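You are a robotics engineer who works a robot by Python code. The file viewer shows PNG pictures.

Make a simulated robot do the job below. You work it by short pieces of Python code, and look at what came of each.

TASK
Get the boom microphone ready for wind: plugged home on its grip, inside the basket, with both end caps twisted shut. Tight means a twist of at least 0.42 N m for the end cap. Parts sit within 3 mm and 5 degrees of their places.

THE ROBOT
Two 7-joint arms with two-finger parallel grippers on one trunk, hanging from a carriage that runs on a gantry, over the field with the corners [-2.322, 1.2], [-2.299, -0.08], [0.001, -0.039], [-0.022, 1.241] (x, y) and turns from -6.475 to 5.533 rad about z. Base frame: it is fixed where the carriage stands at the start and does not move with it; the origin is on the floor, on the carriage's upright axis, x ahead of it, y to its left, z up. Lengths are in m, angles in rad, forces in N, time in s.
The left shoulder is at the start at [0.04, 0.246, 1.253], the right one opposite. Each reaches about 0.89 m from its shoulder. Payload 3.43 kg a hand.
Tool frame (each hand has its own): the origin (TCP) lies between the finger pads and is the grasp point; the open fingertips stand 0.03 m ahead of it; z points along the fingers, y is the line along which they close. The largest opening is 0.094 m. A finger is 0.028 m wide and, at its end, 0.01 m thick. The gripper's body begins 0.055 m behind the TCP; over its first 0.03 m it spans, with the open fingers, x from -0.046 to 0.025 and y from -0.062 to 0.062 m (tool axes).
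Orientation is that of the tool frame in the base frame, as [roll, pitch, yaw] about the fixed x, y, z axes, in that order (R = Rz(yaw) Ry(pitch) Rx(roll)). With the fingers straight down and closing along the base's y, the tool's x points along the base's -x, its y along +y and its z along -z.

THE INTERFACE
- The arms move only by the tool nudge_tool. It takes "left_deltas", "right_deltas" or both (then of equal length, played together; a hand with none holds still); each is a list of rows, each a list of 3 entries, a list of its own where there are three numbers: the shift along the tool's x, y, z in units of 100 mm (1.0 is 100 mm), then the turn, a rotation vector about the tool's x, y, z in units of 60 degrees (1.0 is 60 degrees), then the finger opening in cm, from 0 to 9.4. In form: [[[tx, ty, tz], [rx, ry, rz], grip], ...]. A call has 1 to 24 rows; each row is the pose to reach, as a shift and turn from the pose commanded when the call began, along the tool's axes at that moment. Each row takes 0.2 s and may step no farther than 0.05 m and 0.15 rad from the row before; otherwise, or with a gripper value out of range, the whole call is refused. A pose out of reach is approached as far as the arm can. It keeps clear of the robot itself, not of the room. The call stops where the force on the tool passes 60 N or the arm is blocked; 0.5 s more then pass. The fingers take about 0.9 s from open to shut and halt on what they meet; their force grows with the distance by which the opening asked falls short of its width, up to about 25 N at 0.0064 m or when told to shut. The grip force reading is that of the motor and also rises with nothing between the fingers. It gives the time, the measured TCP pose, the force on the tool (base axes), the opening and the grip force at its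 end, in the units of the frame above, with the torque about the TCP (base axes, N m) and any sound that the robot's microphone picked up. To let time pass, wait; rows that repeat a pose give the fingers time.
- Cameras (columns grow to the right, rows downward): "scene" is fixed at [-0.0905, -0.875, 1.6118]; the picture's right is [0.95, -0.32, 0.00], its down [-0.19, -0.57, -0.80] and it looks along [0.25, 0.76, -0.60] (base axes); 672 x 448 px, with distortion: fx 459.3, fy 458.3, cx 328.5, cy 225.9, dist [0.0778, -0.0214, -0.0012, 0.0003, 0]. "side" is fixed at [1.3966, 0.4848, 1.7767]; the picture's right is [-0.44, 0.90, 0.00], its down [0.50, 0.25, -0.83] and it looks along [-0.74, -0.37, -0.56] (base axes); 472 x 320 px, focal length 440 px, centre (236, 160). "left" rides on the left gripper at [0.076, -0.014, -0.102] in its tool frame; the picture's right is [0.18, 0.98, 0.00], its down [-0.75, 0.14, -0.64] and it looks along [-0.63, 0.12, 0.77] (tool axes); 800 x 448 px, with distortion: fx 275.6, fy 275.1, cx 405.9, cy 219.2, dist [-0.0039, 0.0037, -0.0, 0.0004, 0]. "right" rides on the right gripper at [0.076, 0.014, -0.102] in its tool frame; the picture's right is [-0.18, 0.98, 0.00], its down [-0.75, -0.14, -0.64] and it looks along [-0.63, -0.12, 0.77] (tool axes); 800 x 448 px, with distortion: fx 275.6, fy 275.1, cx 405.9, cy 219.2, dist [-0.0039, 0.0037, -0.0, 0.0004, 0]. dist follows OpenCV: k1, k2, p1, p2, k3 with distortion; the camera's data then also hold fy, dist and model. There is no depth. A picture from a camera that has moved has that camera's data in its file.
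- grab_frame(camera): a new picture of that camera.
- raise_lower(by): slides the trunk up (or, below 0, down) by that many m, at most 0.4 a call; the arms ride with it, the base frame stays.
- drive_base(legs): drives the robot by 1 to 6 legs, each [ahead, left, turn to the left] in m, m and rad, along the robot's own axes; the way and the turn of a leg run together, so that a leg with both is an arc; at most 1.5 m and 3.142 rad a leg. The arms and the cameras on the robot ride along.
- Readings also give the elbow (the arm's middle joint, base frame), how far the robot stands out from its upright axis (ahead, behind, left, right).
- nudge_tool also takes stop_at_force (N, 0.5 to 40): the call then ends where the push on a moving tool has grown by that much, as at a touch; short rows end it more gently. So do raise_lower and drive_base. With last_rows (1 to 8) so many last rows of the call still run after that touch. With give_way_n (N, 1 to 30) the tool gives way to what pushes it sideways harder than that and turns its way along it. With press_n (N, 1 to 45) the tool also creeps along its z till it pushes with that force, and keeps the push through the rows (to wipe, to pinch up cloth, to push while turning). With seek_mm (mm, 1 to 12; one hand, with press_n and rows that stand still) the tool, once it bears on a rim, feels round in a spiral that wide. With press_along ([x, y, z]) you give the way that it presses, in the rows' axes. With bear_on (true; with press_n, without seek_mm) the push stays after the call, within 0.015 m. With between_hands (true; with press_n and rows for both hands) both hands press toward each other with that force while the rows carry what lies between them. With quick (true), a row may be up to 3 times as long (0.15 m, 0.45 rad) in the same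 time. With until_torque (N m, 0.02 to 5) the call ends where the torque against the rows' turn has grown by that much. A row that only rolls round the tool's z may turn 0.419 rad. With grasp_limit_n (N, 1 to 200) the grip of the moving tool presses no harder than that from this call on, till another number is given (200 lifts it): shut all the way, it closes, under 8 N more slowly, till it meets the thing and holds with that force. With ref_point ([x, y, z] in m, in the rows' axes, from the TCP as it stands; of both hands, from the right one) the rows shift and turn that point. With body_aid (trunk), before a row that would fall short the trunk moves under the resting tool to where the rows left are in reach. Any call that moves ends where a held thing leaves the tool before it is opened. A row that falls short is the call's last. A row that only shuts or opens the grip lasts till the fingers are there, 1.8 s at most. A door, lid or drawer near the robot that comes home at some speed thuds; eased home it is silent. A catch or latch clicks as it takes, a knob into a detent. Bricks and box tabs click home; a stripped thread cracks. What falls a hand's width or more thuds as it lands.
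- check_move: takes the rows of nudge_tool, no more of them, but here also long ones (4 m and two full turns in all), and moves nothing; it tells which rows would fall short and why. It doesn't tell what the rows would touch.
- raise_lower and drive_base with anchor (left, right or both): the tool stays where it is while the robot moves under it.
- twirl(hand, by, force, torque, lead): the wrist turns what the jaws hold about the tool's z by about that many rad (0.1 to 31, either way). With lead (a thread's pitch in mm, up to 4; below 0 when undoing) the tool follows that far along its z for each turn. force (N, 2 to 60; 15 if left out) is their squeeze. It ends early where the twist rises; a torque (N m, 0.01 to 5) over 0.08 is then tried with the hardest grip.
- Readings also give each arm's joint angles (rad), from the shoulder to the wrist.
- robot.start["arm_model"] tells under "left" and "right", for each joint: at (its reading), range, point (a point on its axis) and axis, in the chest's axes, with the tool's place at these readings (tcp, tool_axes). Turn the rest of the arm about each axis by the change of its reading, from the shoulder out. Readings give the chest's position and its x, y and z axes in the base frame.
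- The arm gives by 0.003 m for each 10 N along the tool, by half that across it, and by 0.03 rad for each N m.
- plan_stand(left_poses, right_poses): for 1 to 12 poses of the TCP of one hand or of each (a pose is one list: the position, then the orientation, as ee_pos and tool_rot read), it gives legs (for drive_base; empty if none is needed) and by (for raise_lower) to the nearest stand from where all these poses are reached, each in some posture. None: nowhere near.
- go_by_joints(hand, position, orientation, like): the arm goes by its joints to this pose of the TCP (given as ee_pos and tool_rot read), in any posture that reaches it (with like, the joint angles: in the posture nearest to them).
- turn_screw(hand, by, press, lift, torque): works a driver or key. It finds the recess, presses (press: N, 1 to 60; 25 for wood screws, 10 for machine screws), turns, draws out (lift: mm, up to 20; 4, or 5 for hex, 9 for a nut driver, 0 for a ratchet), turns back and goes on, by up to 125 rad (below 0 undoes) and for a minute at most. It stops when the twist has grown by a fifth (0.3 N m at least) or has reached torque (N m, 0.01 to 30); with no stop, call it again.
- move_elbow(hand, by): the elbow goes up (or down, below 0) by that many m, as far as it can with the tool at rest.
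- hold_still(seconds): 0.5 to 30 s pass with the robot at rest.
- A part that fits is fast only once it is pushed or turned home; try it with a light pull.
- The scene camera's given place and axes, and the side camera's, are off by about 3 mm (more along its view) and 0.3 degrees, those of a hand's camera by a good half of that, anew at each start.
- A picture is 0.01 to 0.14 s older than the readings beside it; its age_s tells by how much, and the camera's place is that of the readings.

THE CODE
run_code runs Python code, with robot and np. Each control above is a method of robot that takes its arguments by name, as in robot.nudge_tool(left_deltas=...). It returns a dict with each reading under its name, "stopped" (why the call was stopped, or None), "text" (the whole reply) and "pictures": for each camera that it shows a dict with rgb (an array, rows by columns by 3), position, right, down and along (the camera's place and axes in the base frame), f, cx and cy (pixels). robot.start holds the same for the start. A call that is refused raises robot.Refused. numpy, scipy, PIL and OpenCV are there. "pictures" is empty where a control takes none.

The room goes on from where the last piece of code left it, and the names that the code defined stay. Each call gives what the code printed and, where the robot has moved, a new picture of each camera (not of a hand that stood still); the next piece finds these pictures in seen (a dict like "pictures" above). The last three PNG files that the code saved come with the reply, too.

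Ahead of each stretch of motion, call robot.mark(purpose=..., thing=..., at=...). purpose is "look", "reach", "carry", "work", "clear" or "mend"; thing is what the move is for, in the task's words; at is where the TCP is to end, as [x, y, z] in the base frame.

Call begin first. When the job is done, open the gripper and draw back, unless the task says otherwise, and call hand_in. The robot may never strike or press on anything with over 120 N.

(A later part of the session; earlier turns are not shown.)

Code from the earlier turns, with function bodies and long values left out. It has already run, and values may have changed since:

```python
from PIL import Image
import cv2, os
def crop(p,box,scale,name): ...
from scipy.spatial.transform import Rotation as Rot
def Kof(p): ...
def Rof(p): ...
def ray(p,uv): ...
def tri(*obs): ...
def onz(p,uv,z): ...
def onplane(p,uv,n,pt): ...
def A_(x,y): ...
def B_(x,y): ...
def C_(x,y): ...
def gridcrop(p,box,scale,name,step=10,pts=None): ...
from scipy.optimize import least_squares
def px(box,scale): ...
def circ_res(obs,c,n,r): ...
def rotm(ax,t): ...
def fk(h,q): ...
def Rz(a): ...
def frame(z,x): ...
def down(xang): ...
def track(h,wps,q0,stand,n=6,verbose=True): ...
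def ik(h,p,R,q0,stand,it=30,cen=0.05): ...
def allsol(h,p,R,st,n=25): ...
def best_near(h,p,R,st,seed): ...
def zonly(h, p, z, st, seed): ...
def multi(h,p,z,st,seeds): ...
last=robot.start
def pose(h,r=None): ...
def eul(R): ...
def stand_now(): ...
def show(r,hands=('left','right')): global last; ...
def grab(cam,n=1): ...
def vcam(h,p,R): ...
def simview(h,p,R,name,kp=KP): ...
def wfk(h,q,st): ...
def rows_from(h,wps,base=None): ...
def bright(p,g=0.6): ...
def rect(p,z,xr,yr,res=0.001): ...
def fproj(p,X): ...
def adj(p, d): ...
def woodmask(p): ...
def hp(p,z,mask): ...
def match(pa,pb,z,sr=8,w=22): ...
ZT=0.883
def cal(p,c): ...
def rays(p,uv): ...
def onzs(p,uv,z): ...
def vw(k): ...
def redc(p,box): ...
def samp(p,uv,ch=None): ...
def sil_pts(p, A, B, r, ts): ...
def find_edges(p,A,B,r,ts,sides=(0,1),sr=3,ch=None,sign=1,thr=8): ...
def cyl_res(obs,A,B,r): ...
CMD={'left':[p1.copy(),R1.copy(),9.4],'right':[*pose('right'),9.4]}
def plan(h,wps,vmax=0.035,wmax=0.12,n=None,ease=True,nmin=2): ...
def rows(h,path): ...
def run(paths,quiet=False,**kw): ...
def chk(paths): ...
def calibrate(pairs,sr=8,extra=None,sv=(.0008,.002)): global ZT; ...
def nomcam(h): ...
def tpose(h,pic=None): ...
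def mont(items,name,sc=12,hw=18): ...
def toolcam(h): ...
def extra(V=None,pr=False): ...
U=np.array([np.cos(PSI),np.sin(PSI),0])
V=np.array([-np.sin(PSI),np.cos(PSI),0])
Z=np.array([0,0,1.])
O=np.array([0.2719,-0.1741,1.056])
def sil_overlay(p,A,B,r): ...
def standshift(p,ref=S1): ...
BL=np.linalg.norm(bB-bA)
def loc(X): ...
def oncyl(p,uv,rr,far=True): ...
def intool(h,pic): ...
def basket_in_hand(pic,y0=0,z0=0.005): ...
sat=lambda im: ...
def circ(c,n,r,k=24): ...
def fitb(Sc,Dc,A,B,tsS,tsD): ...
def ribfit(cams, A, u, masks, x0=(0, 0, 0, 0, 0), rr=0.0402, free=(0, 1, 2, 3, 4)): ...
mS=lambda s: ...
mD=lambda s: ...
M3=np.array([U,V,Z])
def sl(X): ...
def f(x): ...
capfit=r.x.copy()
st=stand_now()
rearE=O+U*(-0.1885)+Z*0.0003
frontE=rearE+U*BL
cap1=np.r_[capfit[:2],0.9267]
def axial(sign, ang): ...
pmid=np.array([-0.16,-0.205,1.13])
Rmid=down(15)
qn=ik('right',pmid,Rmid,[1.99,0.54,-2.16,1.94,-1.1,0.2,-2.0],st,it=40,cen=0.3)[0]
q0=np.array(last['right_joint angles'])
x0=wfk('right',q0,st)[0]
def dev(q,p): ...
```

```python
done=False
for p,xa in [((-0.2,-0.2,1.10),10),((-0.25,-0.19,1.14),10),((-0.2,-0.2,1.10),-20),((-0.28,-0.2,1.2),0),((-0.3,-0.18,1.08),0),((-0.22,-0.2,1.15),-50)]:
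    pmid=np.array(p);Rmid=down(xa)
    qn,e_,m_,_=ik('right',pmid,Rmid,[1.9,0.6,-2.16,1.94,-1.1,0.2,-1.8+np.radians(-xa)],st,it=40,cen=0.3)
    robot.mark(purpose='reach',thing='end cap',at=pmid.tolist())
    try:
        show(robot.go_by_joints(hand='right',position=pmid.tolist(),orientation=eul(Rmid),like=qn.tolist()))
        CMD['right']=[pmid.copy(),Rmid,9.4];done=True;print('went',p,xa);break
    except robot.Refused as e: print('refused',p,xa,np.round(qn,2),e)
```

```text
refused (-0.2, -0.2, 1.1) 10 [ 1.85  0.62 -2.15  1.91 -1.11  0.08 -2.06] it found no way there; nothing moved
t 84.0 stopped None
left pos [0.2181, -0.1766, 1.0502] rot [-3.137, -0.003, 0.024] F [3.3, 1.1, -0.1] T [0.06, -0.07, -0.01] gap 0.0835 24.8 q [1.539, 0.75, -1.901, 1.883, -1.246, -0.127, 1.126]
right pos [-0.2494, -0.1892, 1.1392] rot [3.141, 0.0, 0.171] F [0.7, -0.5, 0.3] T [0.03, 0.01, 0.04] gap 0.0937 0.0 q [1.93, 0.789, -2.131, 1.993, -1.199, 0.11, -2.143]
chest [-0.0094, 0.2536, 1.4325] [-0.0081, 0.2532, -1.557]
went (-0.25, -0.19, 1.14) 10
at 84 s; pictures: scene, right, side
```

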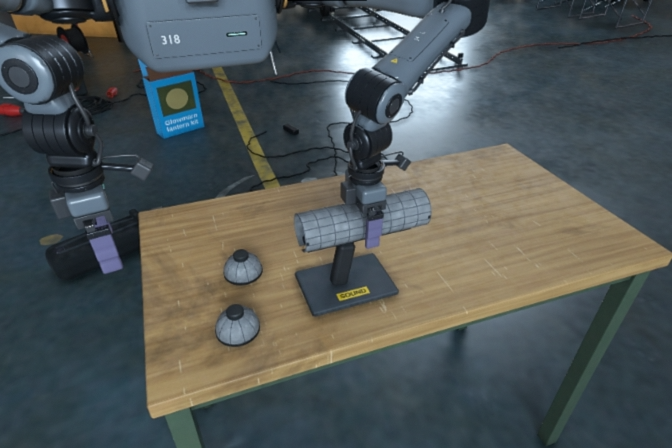

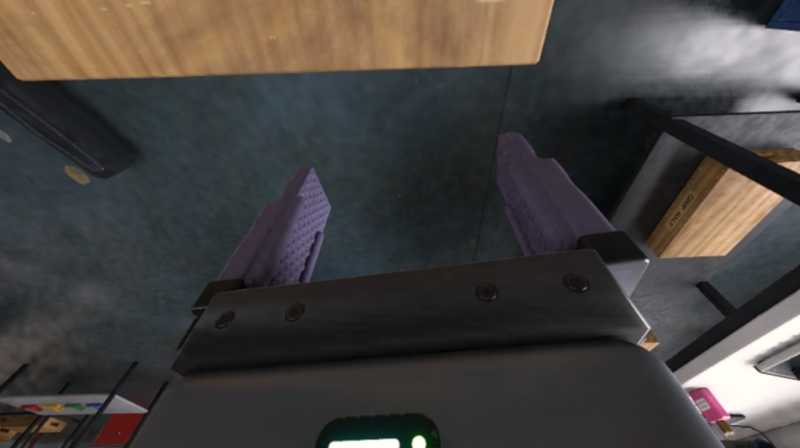

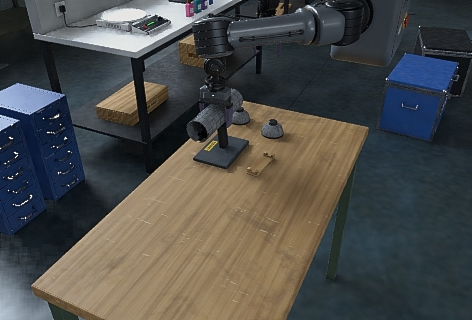

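```python
Rc1=down(10)
pre=cap1+Z*0.058
path=plan('right',[(cap1+[-0.035,0.006,0.11],Rc1,5.5),(pre,Rc1,5.0)],vmax=0.035)
print(len(path));chk({'right':path})
robot.mark(purpose='reach',thing='end cap',at=(cap1+Z*0.031).tolist())
run({'right':path})
R2=grab('right',3);R2c=cal(R2,'right')
gridcrop(bright(R2c,.6),(320,70,490,270),6,'a.png',pts=fproj(R2c,np.vstack([circ(cap1+Z*0.0102,Z,.0167),circ(np.r_[cap1[:2],ZT],Z,.0443)])))
print(tpose('right',R2)[0],pre)
```

```text
9
every row is in reach
t 86.4 stopped None
right pos [-0.0653, -0.2214, 0.9846] rot [-3.141, -0.002, 0.178] F [0.2, -0.3, 0.0] T [0.02, 0.02, 0.03] gap 0.0502 0.0 q [1.536, 0.197, -2.121, 1.48, -1.011, 0.014, -2.007]
  > right joints allow a turn about the tool's z of: [5.236, -1.222]
chest [-0.009, 0.2534, 1.4295] [-0.0081, 0.2532, -1.557]
right meas-cmd mm [ 1.6  1.7 -0.1] mrad [ 0.9 -1.9  3.5]
[-0.065  -0.2207  0.984 ] [-0.0669 -0.2231  0.9847]
at 86 s; pictures: scene, right, side, a.png
```

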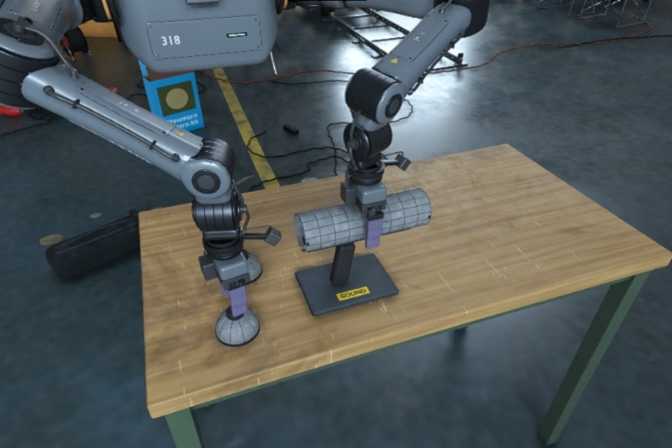

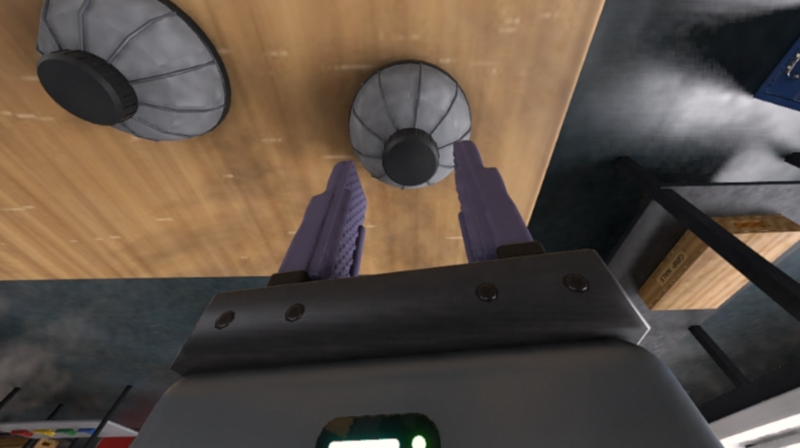

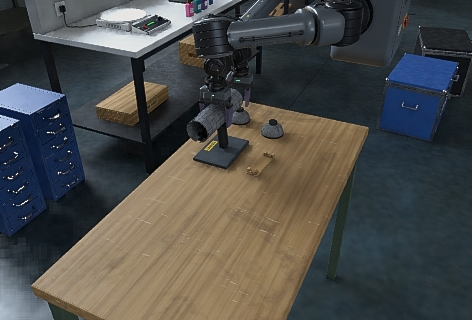

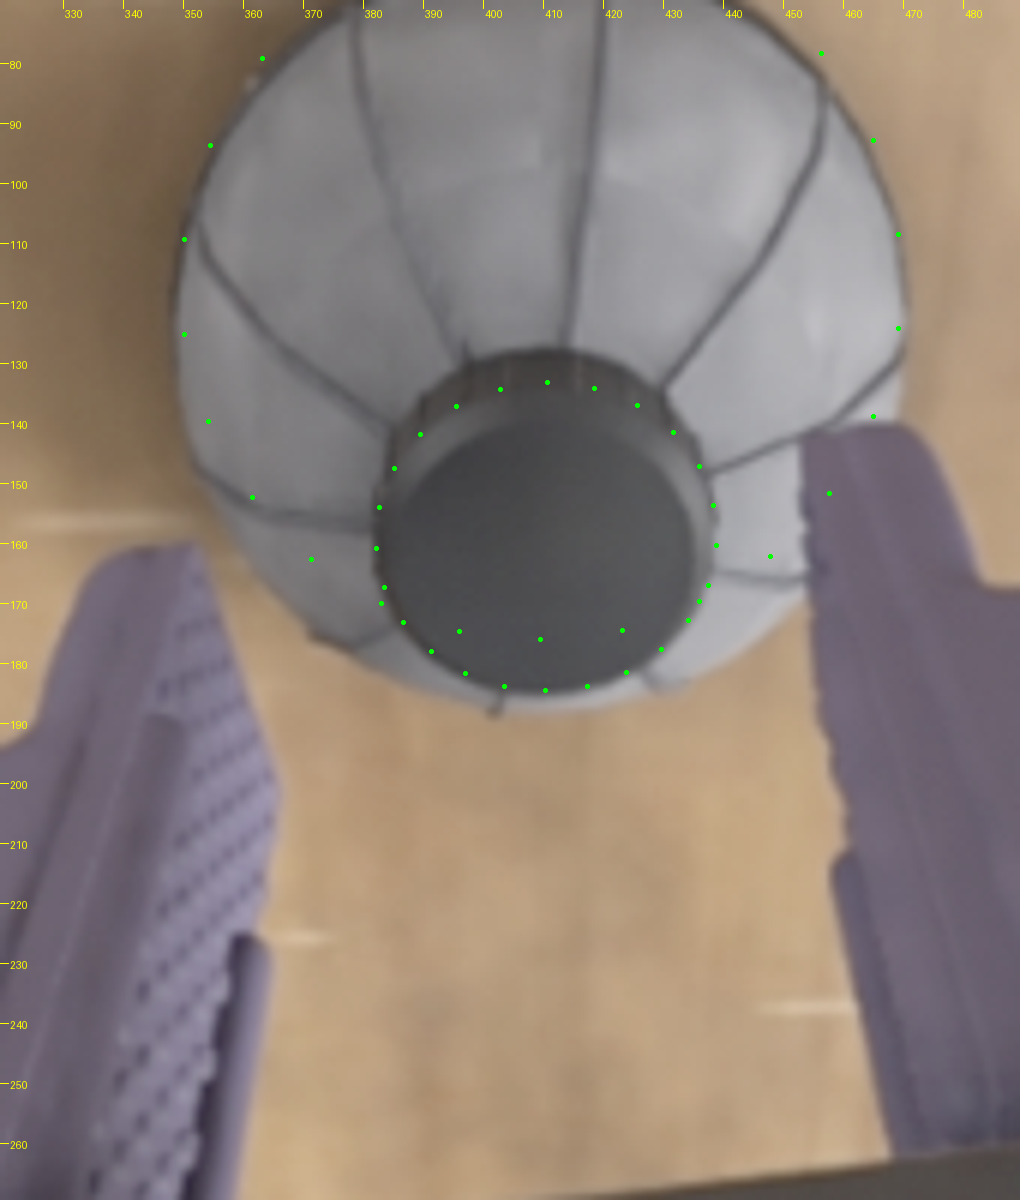

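```python
def circ_edges(p,c,n,r,angs,e1,sr=4,sign=1,ch=None,thr=4):
    e2=np.cross(n,e1);out=[]
    for t in np.radians(angs):
        d=np.cos(t)*e1+np.sin(t)*e2;tn=-np.sin(t)*e1+np.cos(t)*e2
        q,q2,q3=fproj(p,[c+r*d,c+r*d+tn*1e-3,c+(r+1e-3)*d]);dd=(q2-q)/np.linalg.norm(q2-q);nn=np.array([-dd[1],dd[0]]);nn*=np.sign(nn@(q3-q))
        ss=np.arange(-sr,sr+.01,.1);pr=np.mean([samp(p,q+ss[:,None]*nn+dd*k,ch) for k in(-1,0,1)],0)
        g=np.gradient(cv2.GaussianBlur(pr[None],(0,0),4)[0])*10*sign;i=g.argmax()
        if g[i]>thr and 2<i<len(ss)-3: out.append((p,q+ss[i]*nn))
    return out
EX=np.array([1.,0,0])
def cap_in_tool(h,pic,c0,knob=True,rim=True,zk=None):
    # c0: guess of the knob's base centre in the tool frame
    T=intool(h,pic);c=np.array(c0,float)
    for it in range(2):
        kt=circ_edges(T,c-Z*0.0088,Z,.0167,np.arange(115,246,10),EX) if knob else []
        kb=circ_edges(T,c,Z,.0167,np.arange(-55,56,10),EX) if knob else []
        rm=circ_edges(T,c+Z*0.0455,Z,.0443,np.arange(-60,61,8),EX,sr=5) if rim else []
        f=lambda x:np.r_[circ_res(kt,x-Z*0.0088,Z,.0167),circ_res(kb,x,Z,.0167),circ_res(rm,x+Z*0.0455,Z,.0443),(x[2]-(c0[2] if zk is None else zk))/0.0003]
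        r=least_squares(f,c+1e-4,x_scale=.001,loss='soft_l1');c=r.x
    print(len(kt),len(kb),len(rm),'knob base in tool mm',c*1000,np.round(r.fun,1));return c
p,R=tpose('right',R2);c0=R.T@(cap1-p);print(c0*1000)
cr=cap_in_tool('right',R2,c0)
```

```text
[-2.4921  1.9971 57.2743]
14 12 13 knob base in tool mm [-3.4238  1.2801 57.0566] [ 0.8  0.9  0.8  0.9  0.8  0.8  0.6  0.6  0.6  0.7  0.6  0.4  0.4  0.2  0.7  0.4  0.5  0.5  1.2  0.9  0.8  0.8  1.   1.2  1.1  1.6  0.8  0.   2.7  0.2  0.4
  0.4  0.5  0.1  0.6  0.4  0.2  0.3  0.1 -0.7]
at 86 s; pictures: none, as the robot has not moved
```

```python
g1=CMD['right'][0]+Rc1@np.array([-0.0029,0.0015,0.0572-0.0302])
robot.mark(purpose='reach',thing='end cap',at=g1.tolist())
path=plan('right',[(g1,Rc1,4.4)],n=3,ease=False)+[(g1,Rc1,0.0)]
run({'right':path})
R3=grab('right',3);cr=cap_in_tool('right',R3,np.array([0,0,0.0302]))
T=intool('right',R3)
gridcrop(bright(T,.6),(320,50,490,250),6,'a.png',pts=fproj(T,np.vstack([circ(cr-Z*0.0102,Z,.0167),circ(cr+Z*.0459,Z,.0443)])))
```

```text
t 88.2 stopped None
right pos [-0.0692, -0.2244, 0.9568] rot [-3.137, -0.005, 0.177] F [0.4, 0.0, 0.6] T [0.02, 0.04, 0.0] gap 0.0325 24.8 q [1.485, 0.182, -2.147, 1.414, -0.972, 0.007, -2.046]
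  > right joints allow a turn about the tool's z of: [5.411, -1.222]
chest [-0.0091, 0.2534, 1.4295] [-0.0081, 0.2532, -1.557]
right meas-cmd mm [ 0.3  0.7 -0.9] mrad [ 5.4 -4.1  2.5]
14 12 12 knob base in tool mm [ 0.9423 -0.5268 29.8753] [ 2.   1.   1.2  0.8  0.9  0.7  0.8  1.   0.6  0.3  0.6  1.   2.3  0.5  0.8  2.1  0.7  0.8  1.5  1.1  1.5  1.4  1.3  1.6  1.5  1.8  0.   3.1  0.4  0.7  0.7
  0.3  0.2  0.3  0.2  0.   0.3  0.2 -1.1]
at 88 s; pictures: scene, right, side, a.png
```

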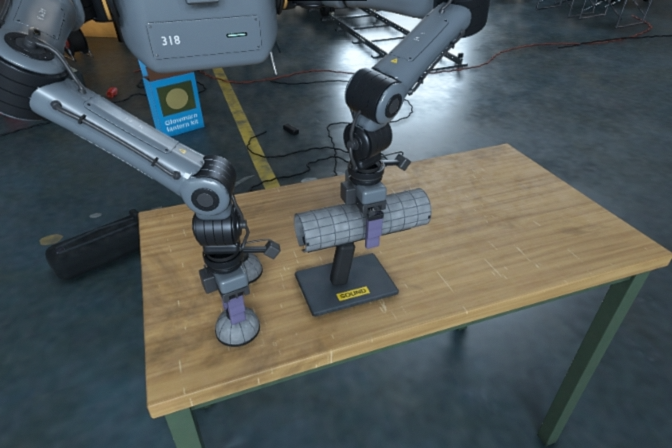

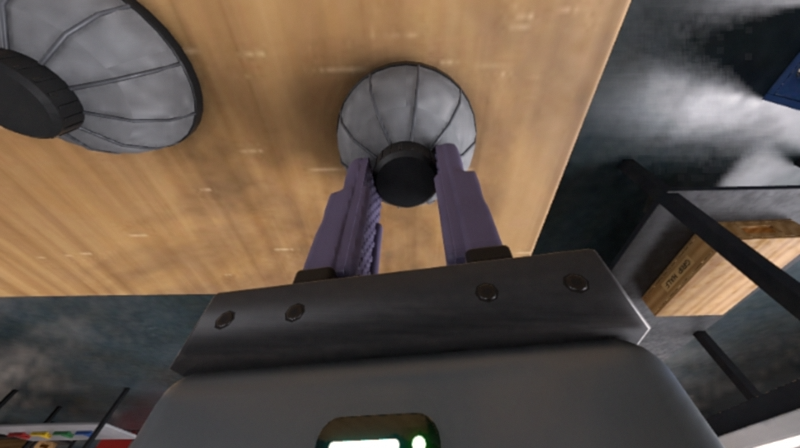

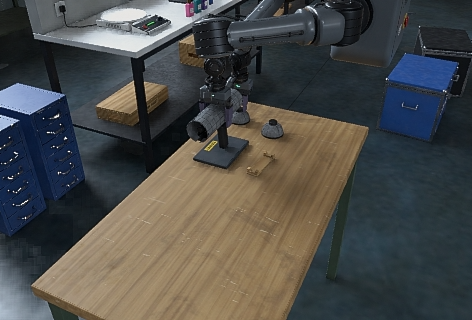

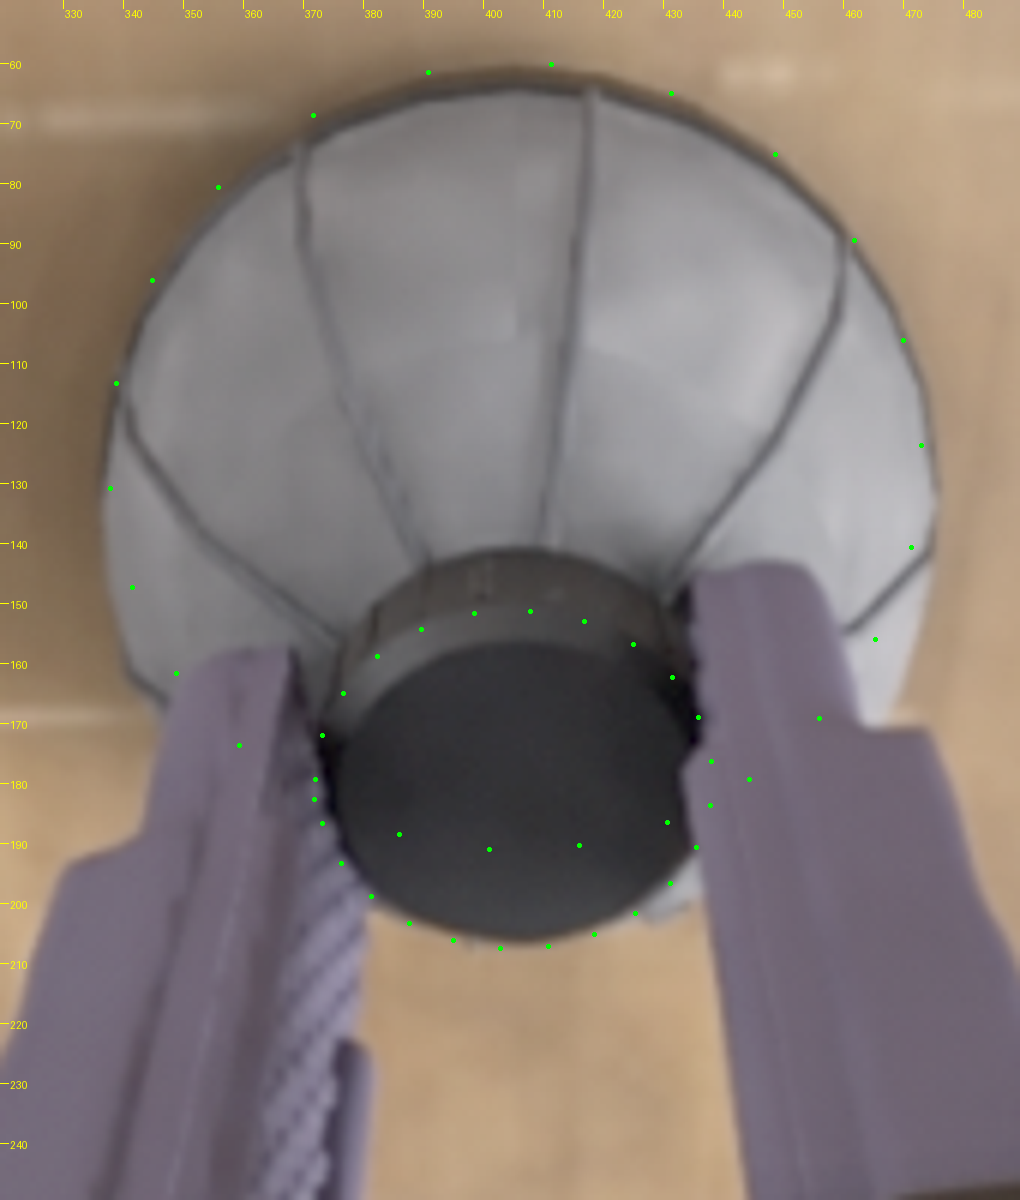

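```python
Ra=axial(1,-22);RIM=0.0757
prer=rearE-U*(RIM+0.02)
from scipy.spatial.transform import Slerp
sl_=Slerp([0,1],Rot.from_matrix([Rc1,Ra]))
path=plan('right',[(g1+[-0.002,0.002,0.03],sl_(0.06).as_matrix(),0),((-0.058,-0.2,1.04),sl_(0.55).as_matrix(),0),(prer-U*0.018+Z*-0.001,sl_(0.9).as_matrix(),0),(prer,Ra,0)],vmax=0.022,wmax=0.115)
print(len(path));chk({'right':path})
robot.mark(purpose='carry',thing='end cap',at=prer.tolist())
run({'right':path})
R4=grab('right',3);S13=grab('scene',3);D13=grab('side',3)
print(tpose('right',R4)[0],prer,last['left_ft_force'],last['left_ee_pos'])
```

```text
16
every row is in reach
t 91.9 stopped None
right pos [-0.0109, -0.1783, 1.0575] rot [1.573, -1.182, 1.582] F [0.1, -0.5, -0.2] T [-0.02, -0.02, -0.01] gap 0.0325 25.3 q [0.965, 0.707, -1.834, 1.56, 0.267, 0.714, -2.559]
  > right joints allow a turn about the tool's z of: [6.283, -0.873]
chest [-0.0084, 0.2548, 1.426] [-0.0081, 0.2532, -1.557]
right meas-cmd mm [1.4 0.5 1.2] mrad [-4.8  0.8 -3.3]
[-0.012  -0.1773  1.0572] [-0.0123 -0.1788  1.0563] [2.4, 1.5, -0.6] [0.2167, -0.1747, 1.0497]
at 92 s; pictures: scene, right, side
```

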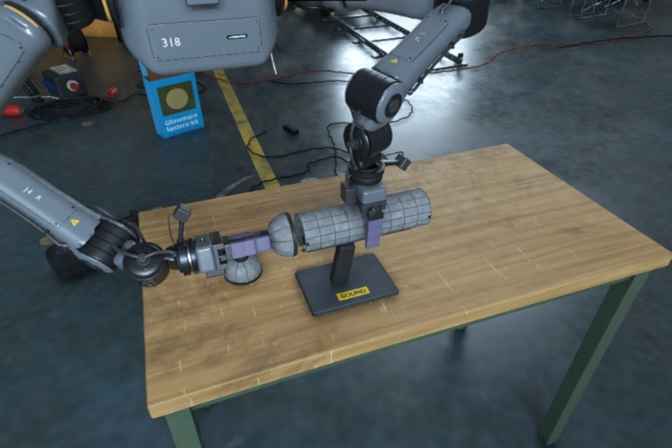

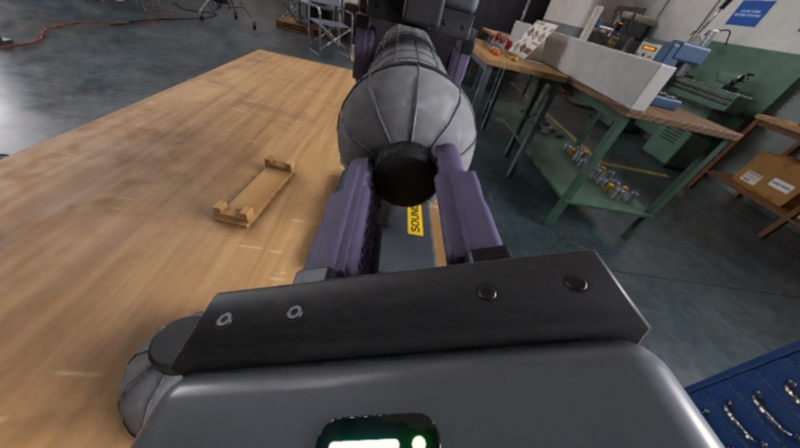

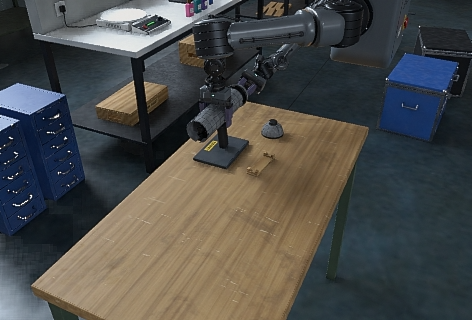

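```python
Sc=cal(S13,'scene');R4c=cal(R4,'right');p,R=tpose('right',R4)
rimc=p+R@np.array([0.0005,0,RIM]);print('rim',sl(rimc),'rear',sl(rearE),'dir',M3@R[:,2]*1000)
gridcrop(bright(Sc,.7),(255,195,335,270),14,'a.png',pts=fproj(Sc,np.vstack([circ(rimc,R[:,2],.0443,36),circ(rearE,U,.040,36)])))
ring=np.vstack([circ(frontE-U*0.03*k,U,.0402,60) for k in (6,7,8)]+[circ(frontE,U,.04,60)]);ring=ring[(ring-rearE)@R[:,0]>0.012]
gridcrop(bright(R4c,.6),(325,10,490,160),8,'b.png',pts=np.vstack([fproj(R4c,ring),fproj(R4c,[rearE+U*s+Z*.0402 for s in np.arange(.03,.26,.01)])]))
Image.fromarray(np.hstack([bright(q,.6)['rgb'][50:215,325:490] for q in (R3,R4)])).resize((1320,660),Image.BICUBIC).save('c.png')
```

```text
rim [-208.3    1.3    1.7] rear [-188.5    0.     0.3] dir [999.9885  -4.6978   0.9925]
at 92 s; pictures: a.png, b.png, c.png
```

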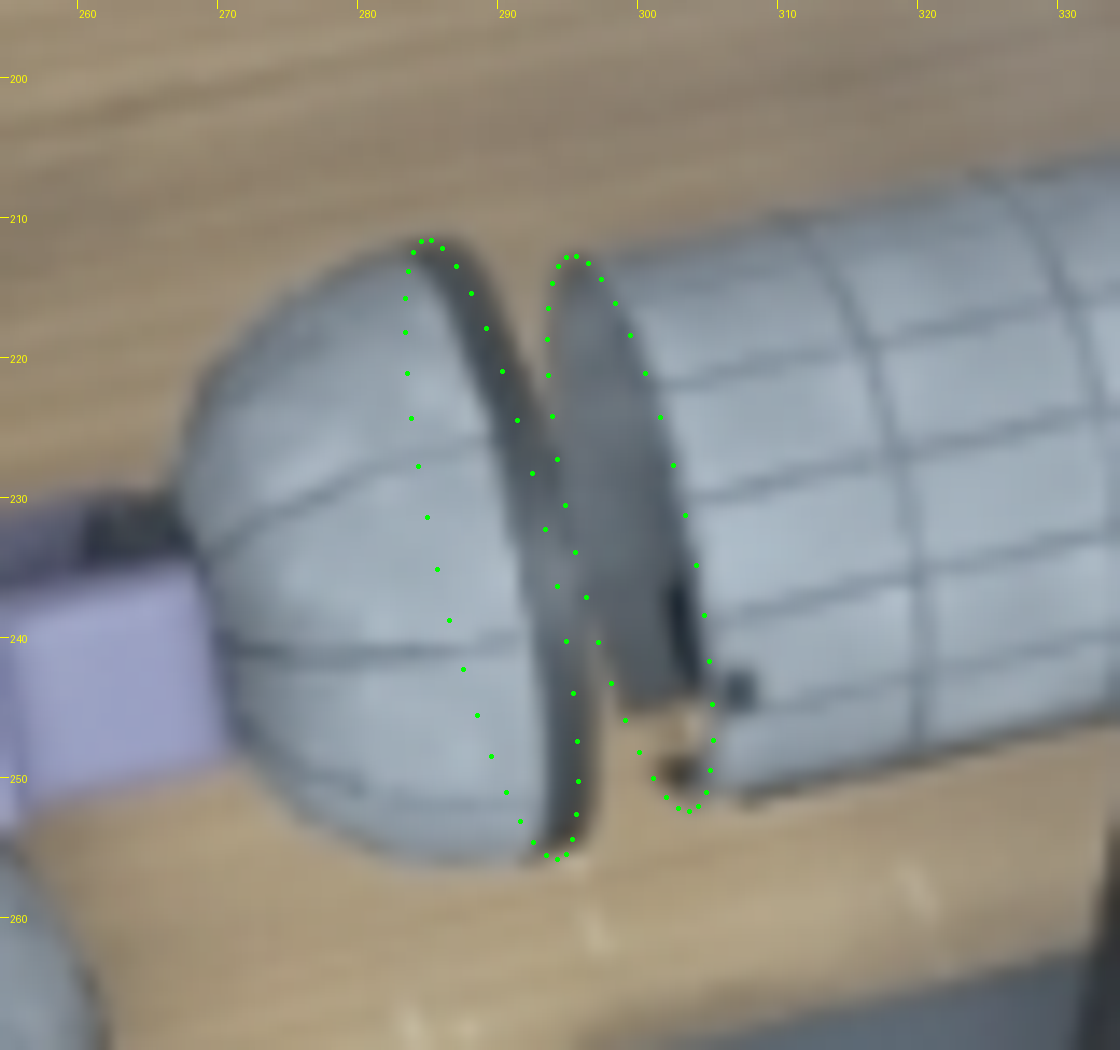

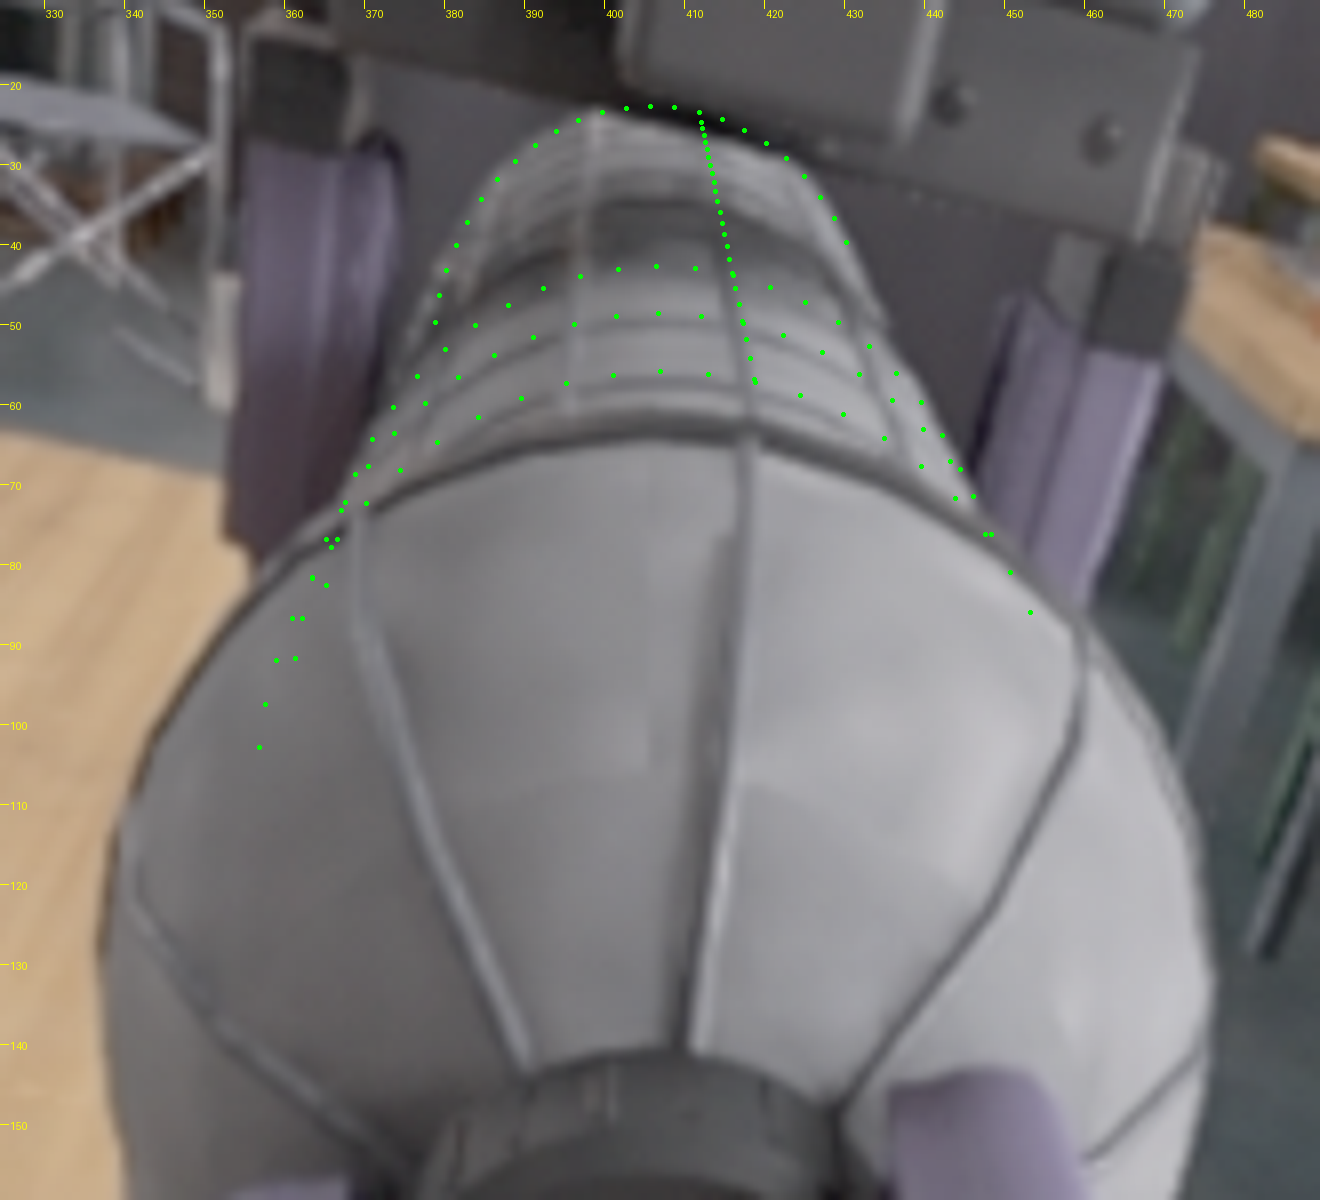

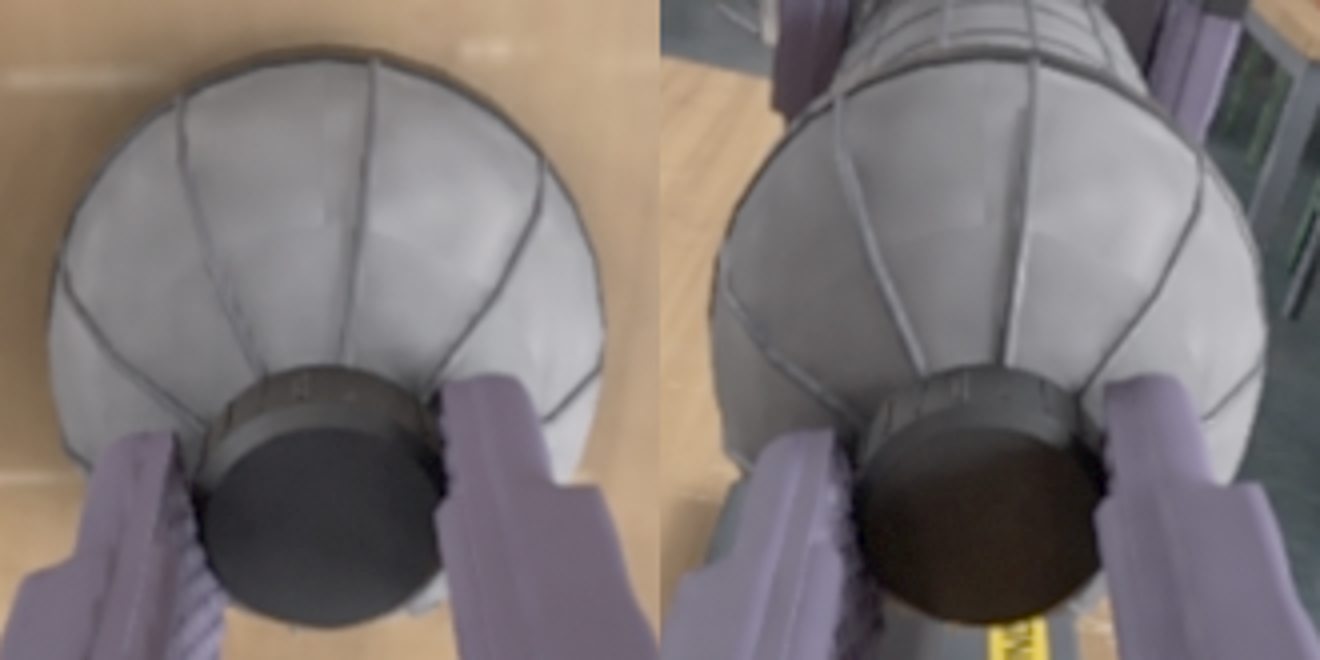

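```python
p0=CMD['right'][0]-V*0.0007-Z*0.0015;Ra=rotm(Z,0.003)@Ra
robot.mark(purpose='carry',thing='end cap',at=(p0+U*0.025).tolist())
ds=np.r_[0.005,0.01,0.014,np.arange(0.016,0.0341,0.0015)]
run({'right':[(p0+U*d,Ra,0) for d in ds]},stop_at_force=4)
R5=grab('right',2);S14=grab('scene',3)
p,R=tpose('right',R5);print('rim',sl(p+R[:,2]*0.0775),sl(pose('right')[0]+R[:,2]*0.0775),'left F',last['left_ft_force'],last['left_ee_pos'])
gridcrop(bright(S14,.7),(255,195,335,270),14,'a.png')
```

```text
t 94.6 stopped stopped in row 11 (right hand): the force on the tool changed by as much as was asked; the commanded pose now lies on the row's line, as far along as the tool got
right pos [0.0117, -0.1773, 1.0553] rot [1.573, -1.186, 1.587] F [0.2, -1.5, 0.0] T [0.05, 0.03, -0.12] gap 0.0325 24.6 q [0.962, 0.654, -1.826, 1.538, 0.26, 0.686, -2.559]
  > right joints allow a turn about the tool's z of: [6.283, -0.873]
  > stopped in row 11 (right hand): the force on the tool changed by as much as was asked; the commanded pose now lies on the row's line, as far along as the tool got
chest [-0.0085, 0.2549, 1.4259] [-0.0081, 0.2532, -1.557]
right meas-cmd mm [-10.    1.6   0.5] mrad [-0.8  0.8 -1.3]
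rim [-184.     0.6   -0.2] [-182.7    1.2   -0.6] left F [0.5, 2.7, -3.0] [0.2166, -0.1745, 1.0497]
at 95 s; pictures: scene, right, side, a.png
```

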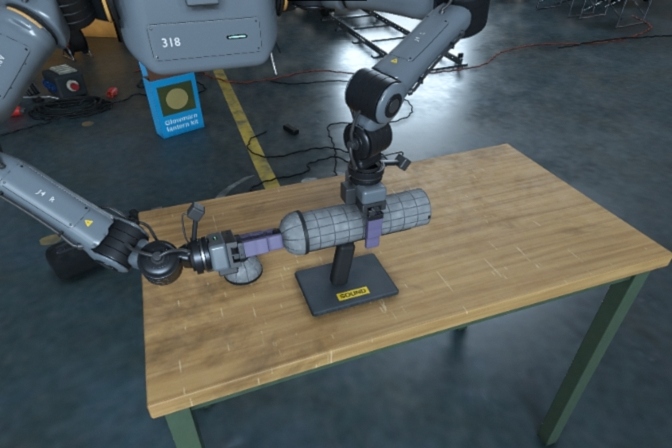

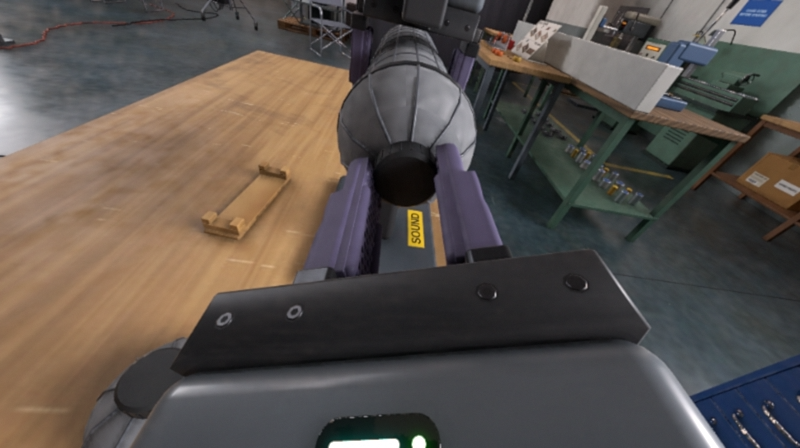

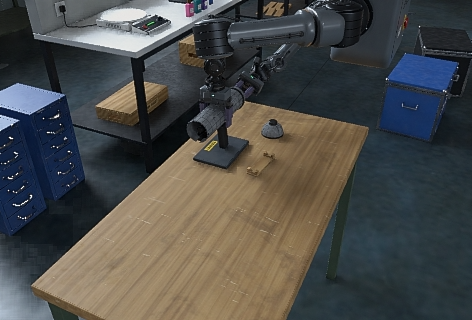

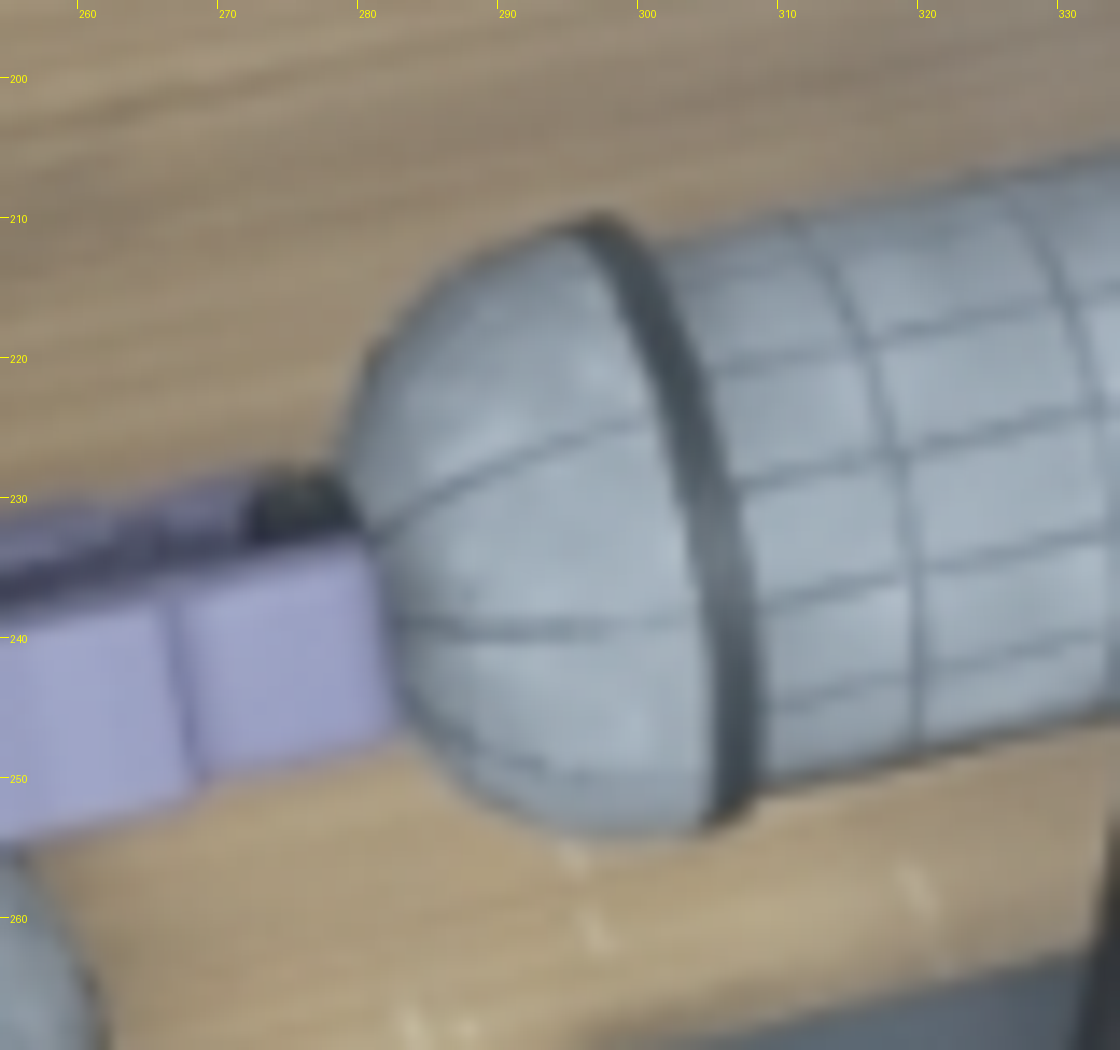

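```python
CMD['right']=[p0+U*0.0232,Ra,0]
def twist_rows(h,angs,shift=np.zeros(3)):
    p,R,g=CMD[h];return [[(R.T@shift*10).tolist(),[0,0,float(a/(np.pi/3))],0.0] for a in angs]
def rollof(h,R0,r=None):
    R=pose(h,r)[1];M=R0.T@R;return np.arctan2(M[1,0],M[0,0])
robot.mark(purpose='work',thing='end cap',at=CMD['right'][0].tolist())
angs=np.r_[0.08,np.arange(1,19)*0.16+0.06]
r=robot.nudge_tool(right_deltas=twist_rows('right',angs),press_n=4,until_torque=0.2)
show(r);print('rolled',rollof('right',Ra))
R6=grab('right',1);S15=grab('scene',3)
p,R=tpose('right',R6);print('rim',sl(p+R[:,2]*0.0775),sl(pose('right')[0]+R[:,2]*0.0775))
gridcrop(bright(S15,.7),(255,195,335,270),14,'a.png')
```

```text
t 96.5 stopped stopped in row 8 (right hand): the torque grew by the amount asked; the commanded pose is now the measured one
left pos [0.2167, -0.1745, 1.0497] rot [-3.14, -0.005, 0.023] F [-0.3, 0.8, -2.6] T [-0.25, 0.05, -0.11] gap 0.0835 25.1 q [1.548, 0.756, -1.897, 1.894, -1.255, -0.122, 1.127]
right pos [0.0121, -0.1775, 1.0544] rot [-1.578, -1.129, -1.543] F [-0.2, -0.5, -0.1] T [0.31, -0.08, 0.08] gap 0.0325 24.9 q [0.852, 0.67, -1.634, 1.546, 0.056, 0.696, -1.85]
  > right joints allow a turn about the tool's z of: [5.585, -1.745]
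  > stopped in row 8 (right hand): the torque grew by the amount asked; the commanded pose is now the measured one
chest [-0.0088, 0.2548, 1.4259] [-0.0081, 0.2532, -1.557]
rolled 0.8257554606194751
rim [-183.     1.6   -1. ] [-182.3    1.2   -1.8]
at 96 s; pictures: scene, right, side, a.png
```

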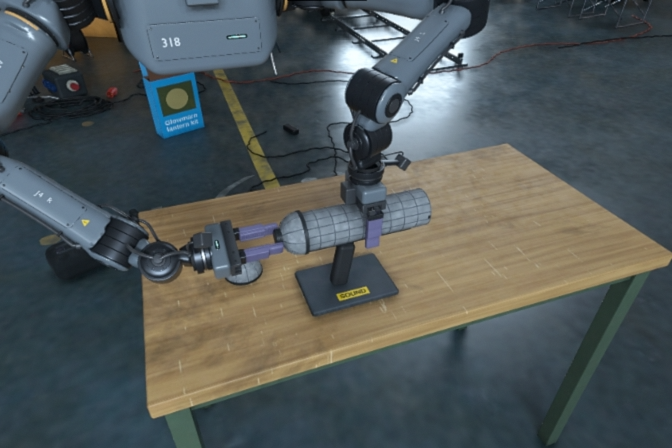

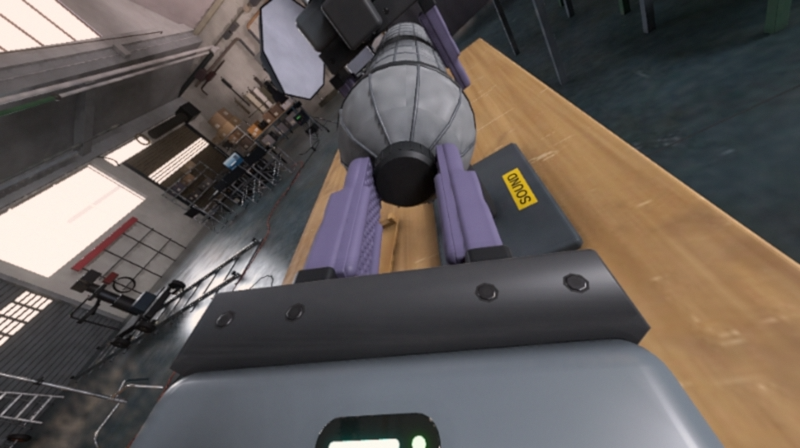

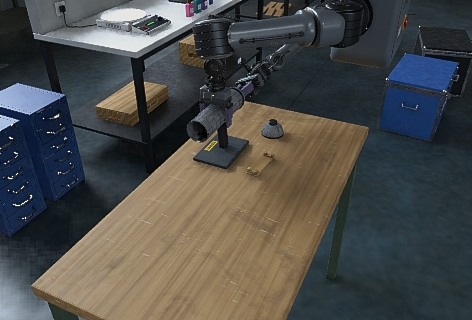

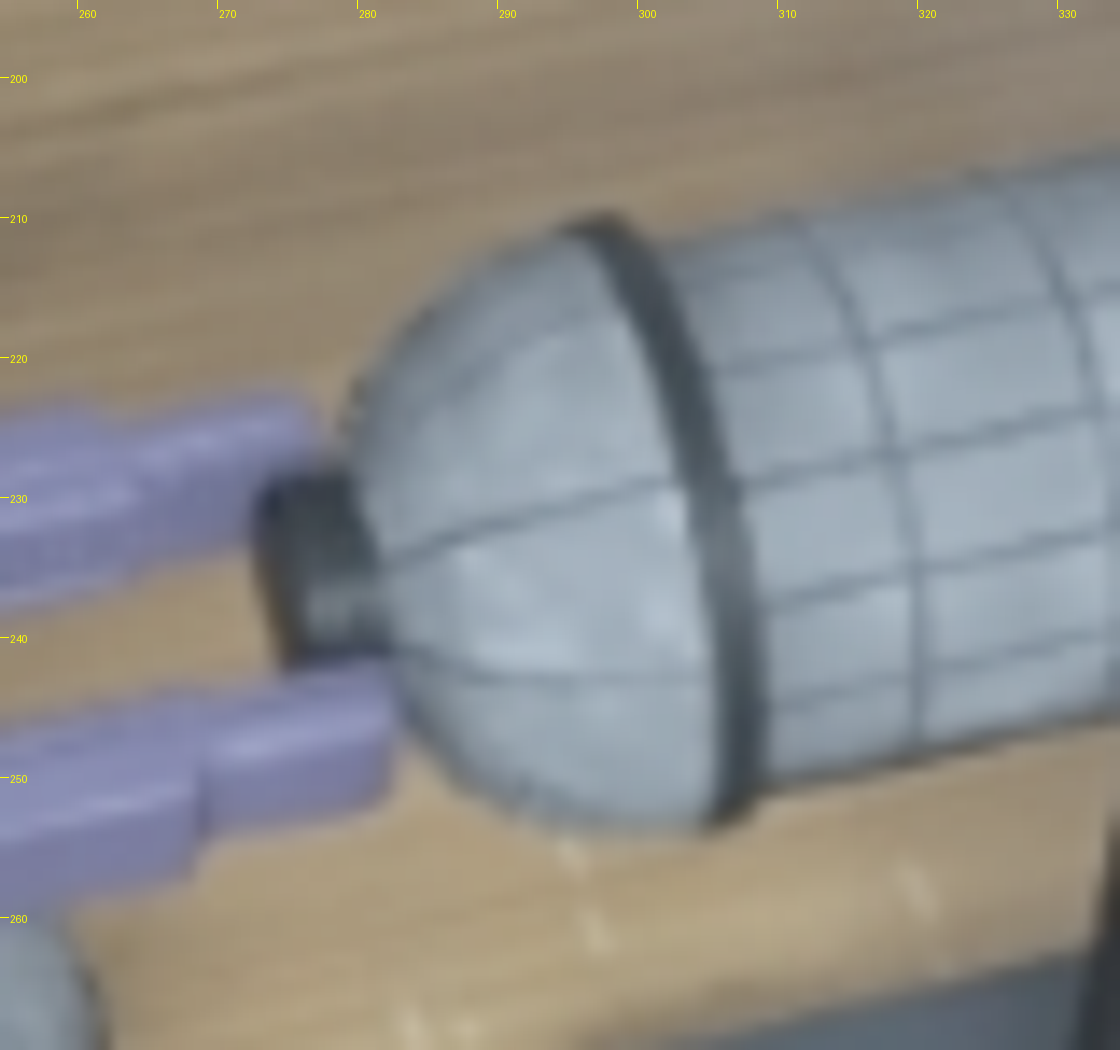

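```python
CMD['right']=[pose('right')[0],pose('right')[1],0]
r=robot.nudge_tool(right_deltas=twist_rows('right',np.arange(1,6)*0.03),until_torque=1.0)
show(r);print('rolled',rollof('right',Ra))
R7=grab('right',1)
Image.fromarray(np.hstack([bright(q,.6)['rgb'][50:215,325:490] for q in (R5,R7)])).resize((1320,660),Image.BICUBIC).save('c.png')
```

```text
t 97.7 stopped None
left pos [0.2166, -0.1745, 1.0496] rot [-3.121, -0.001, 0.021] F [-0.4, -0.2, -2.5] T [0.34, -0.05, 0.02] gap 0.0835 24.7 q [1.548, 0.749, -1.895, 1.88, -1.262, -0.099, 1.122]
right pos [0.0121, -0.1777, 1.0545] rot [-1.579, -0.992, -1.541] F [0.2, 1.4, 0.1] T [-0.38, -0.02, 0.0] gap 0.0325 25.2 q [0.836, 0.67, -1.602, 1.546, 0.023, 0.696, -1.735]
  > right joints allow a turn about the tool's z of: [5.585, -1.745]
chest [-0.0088, 0.2547, 1.4259] [-0.0081, 0.2532, -1.557]
rolled 0.96274448904229
at 98 s; pictures: scene, right, side, c.png
```

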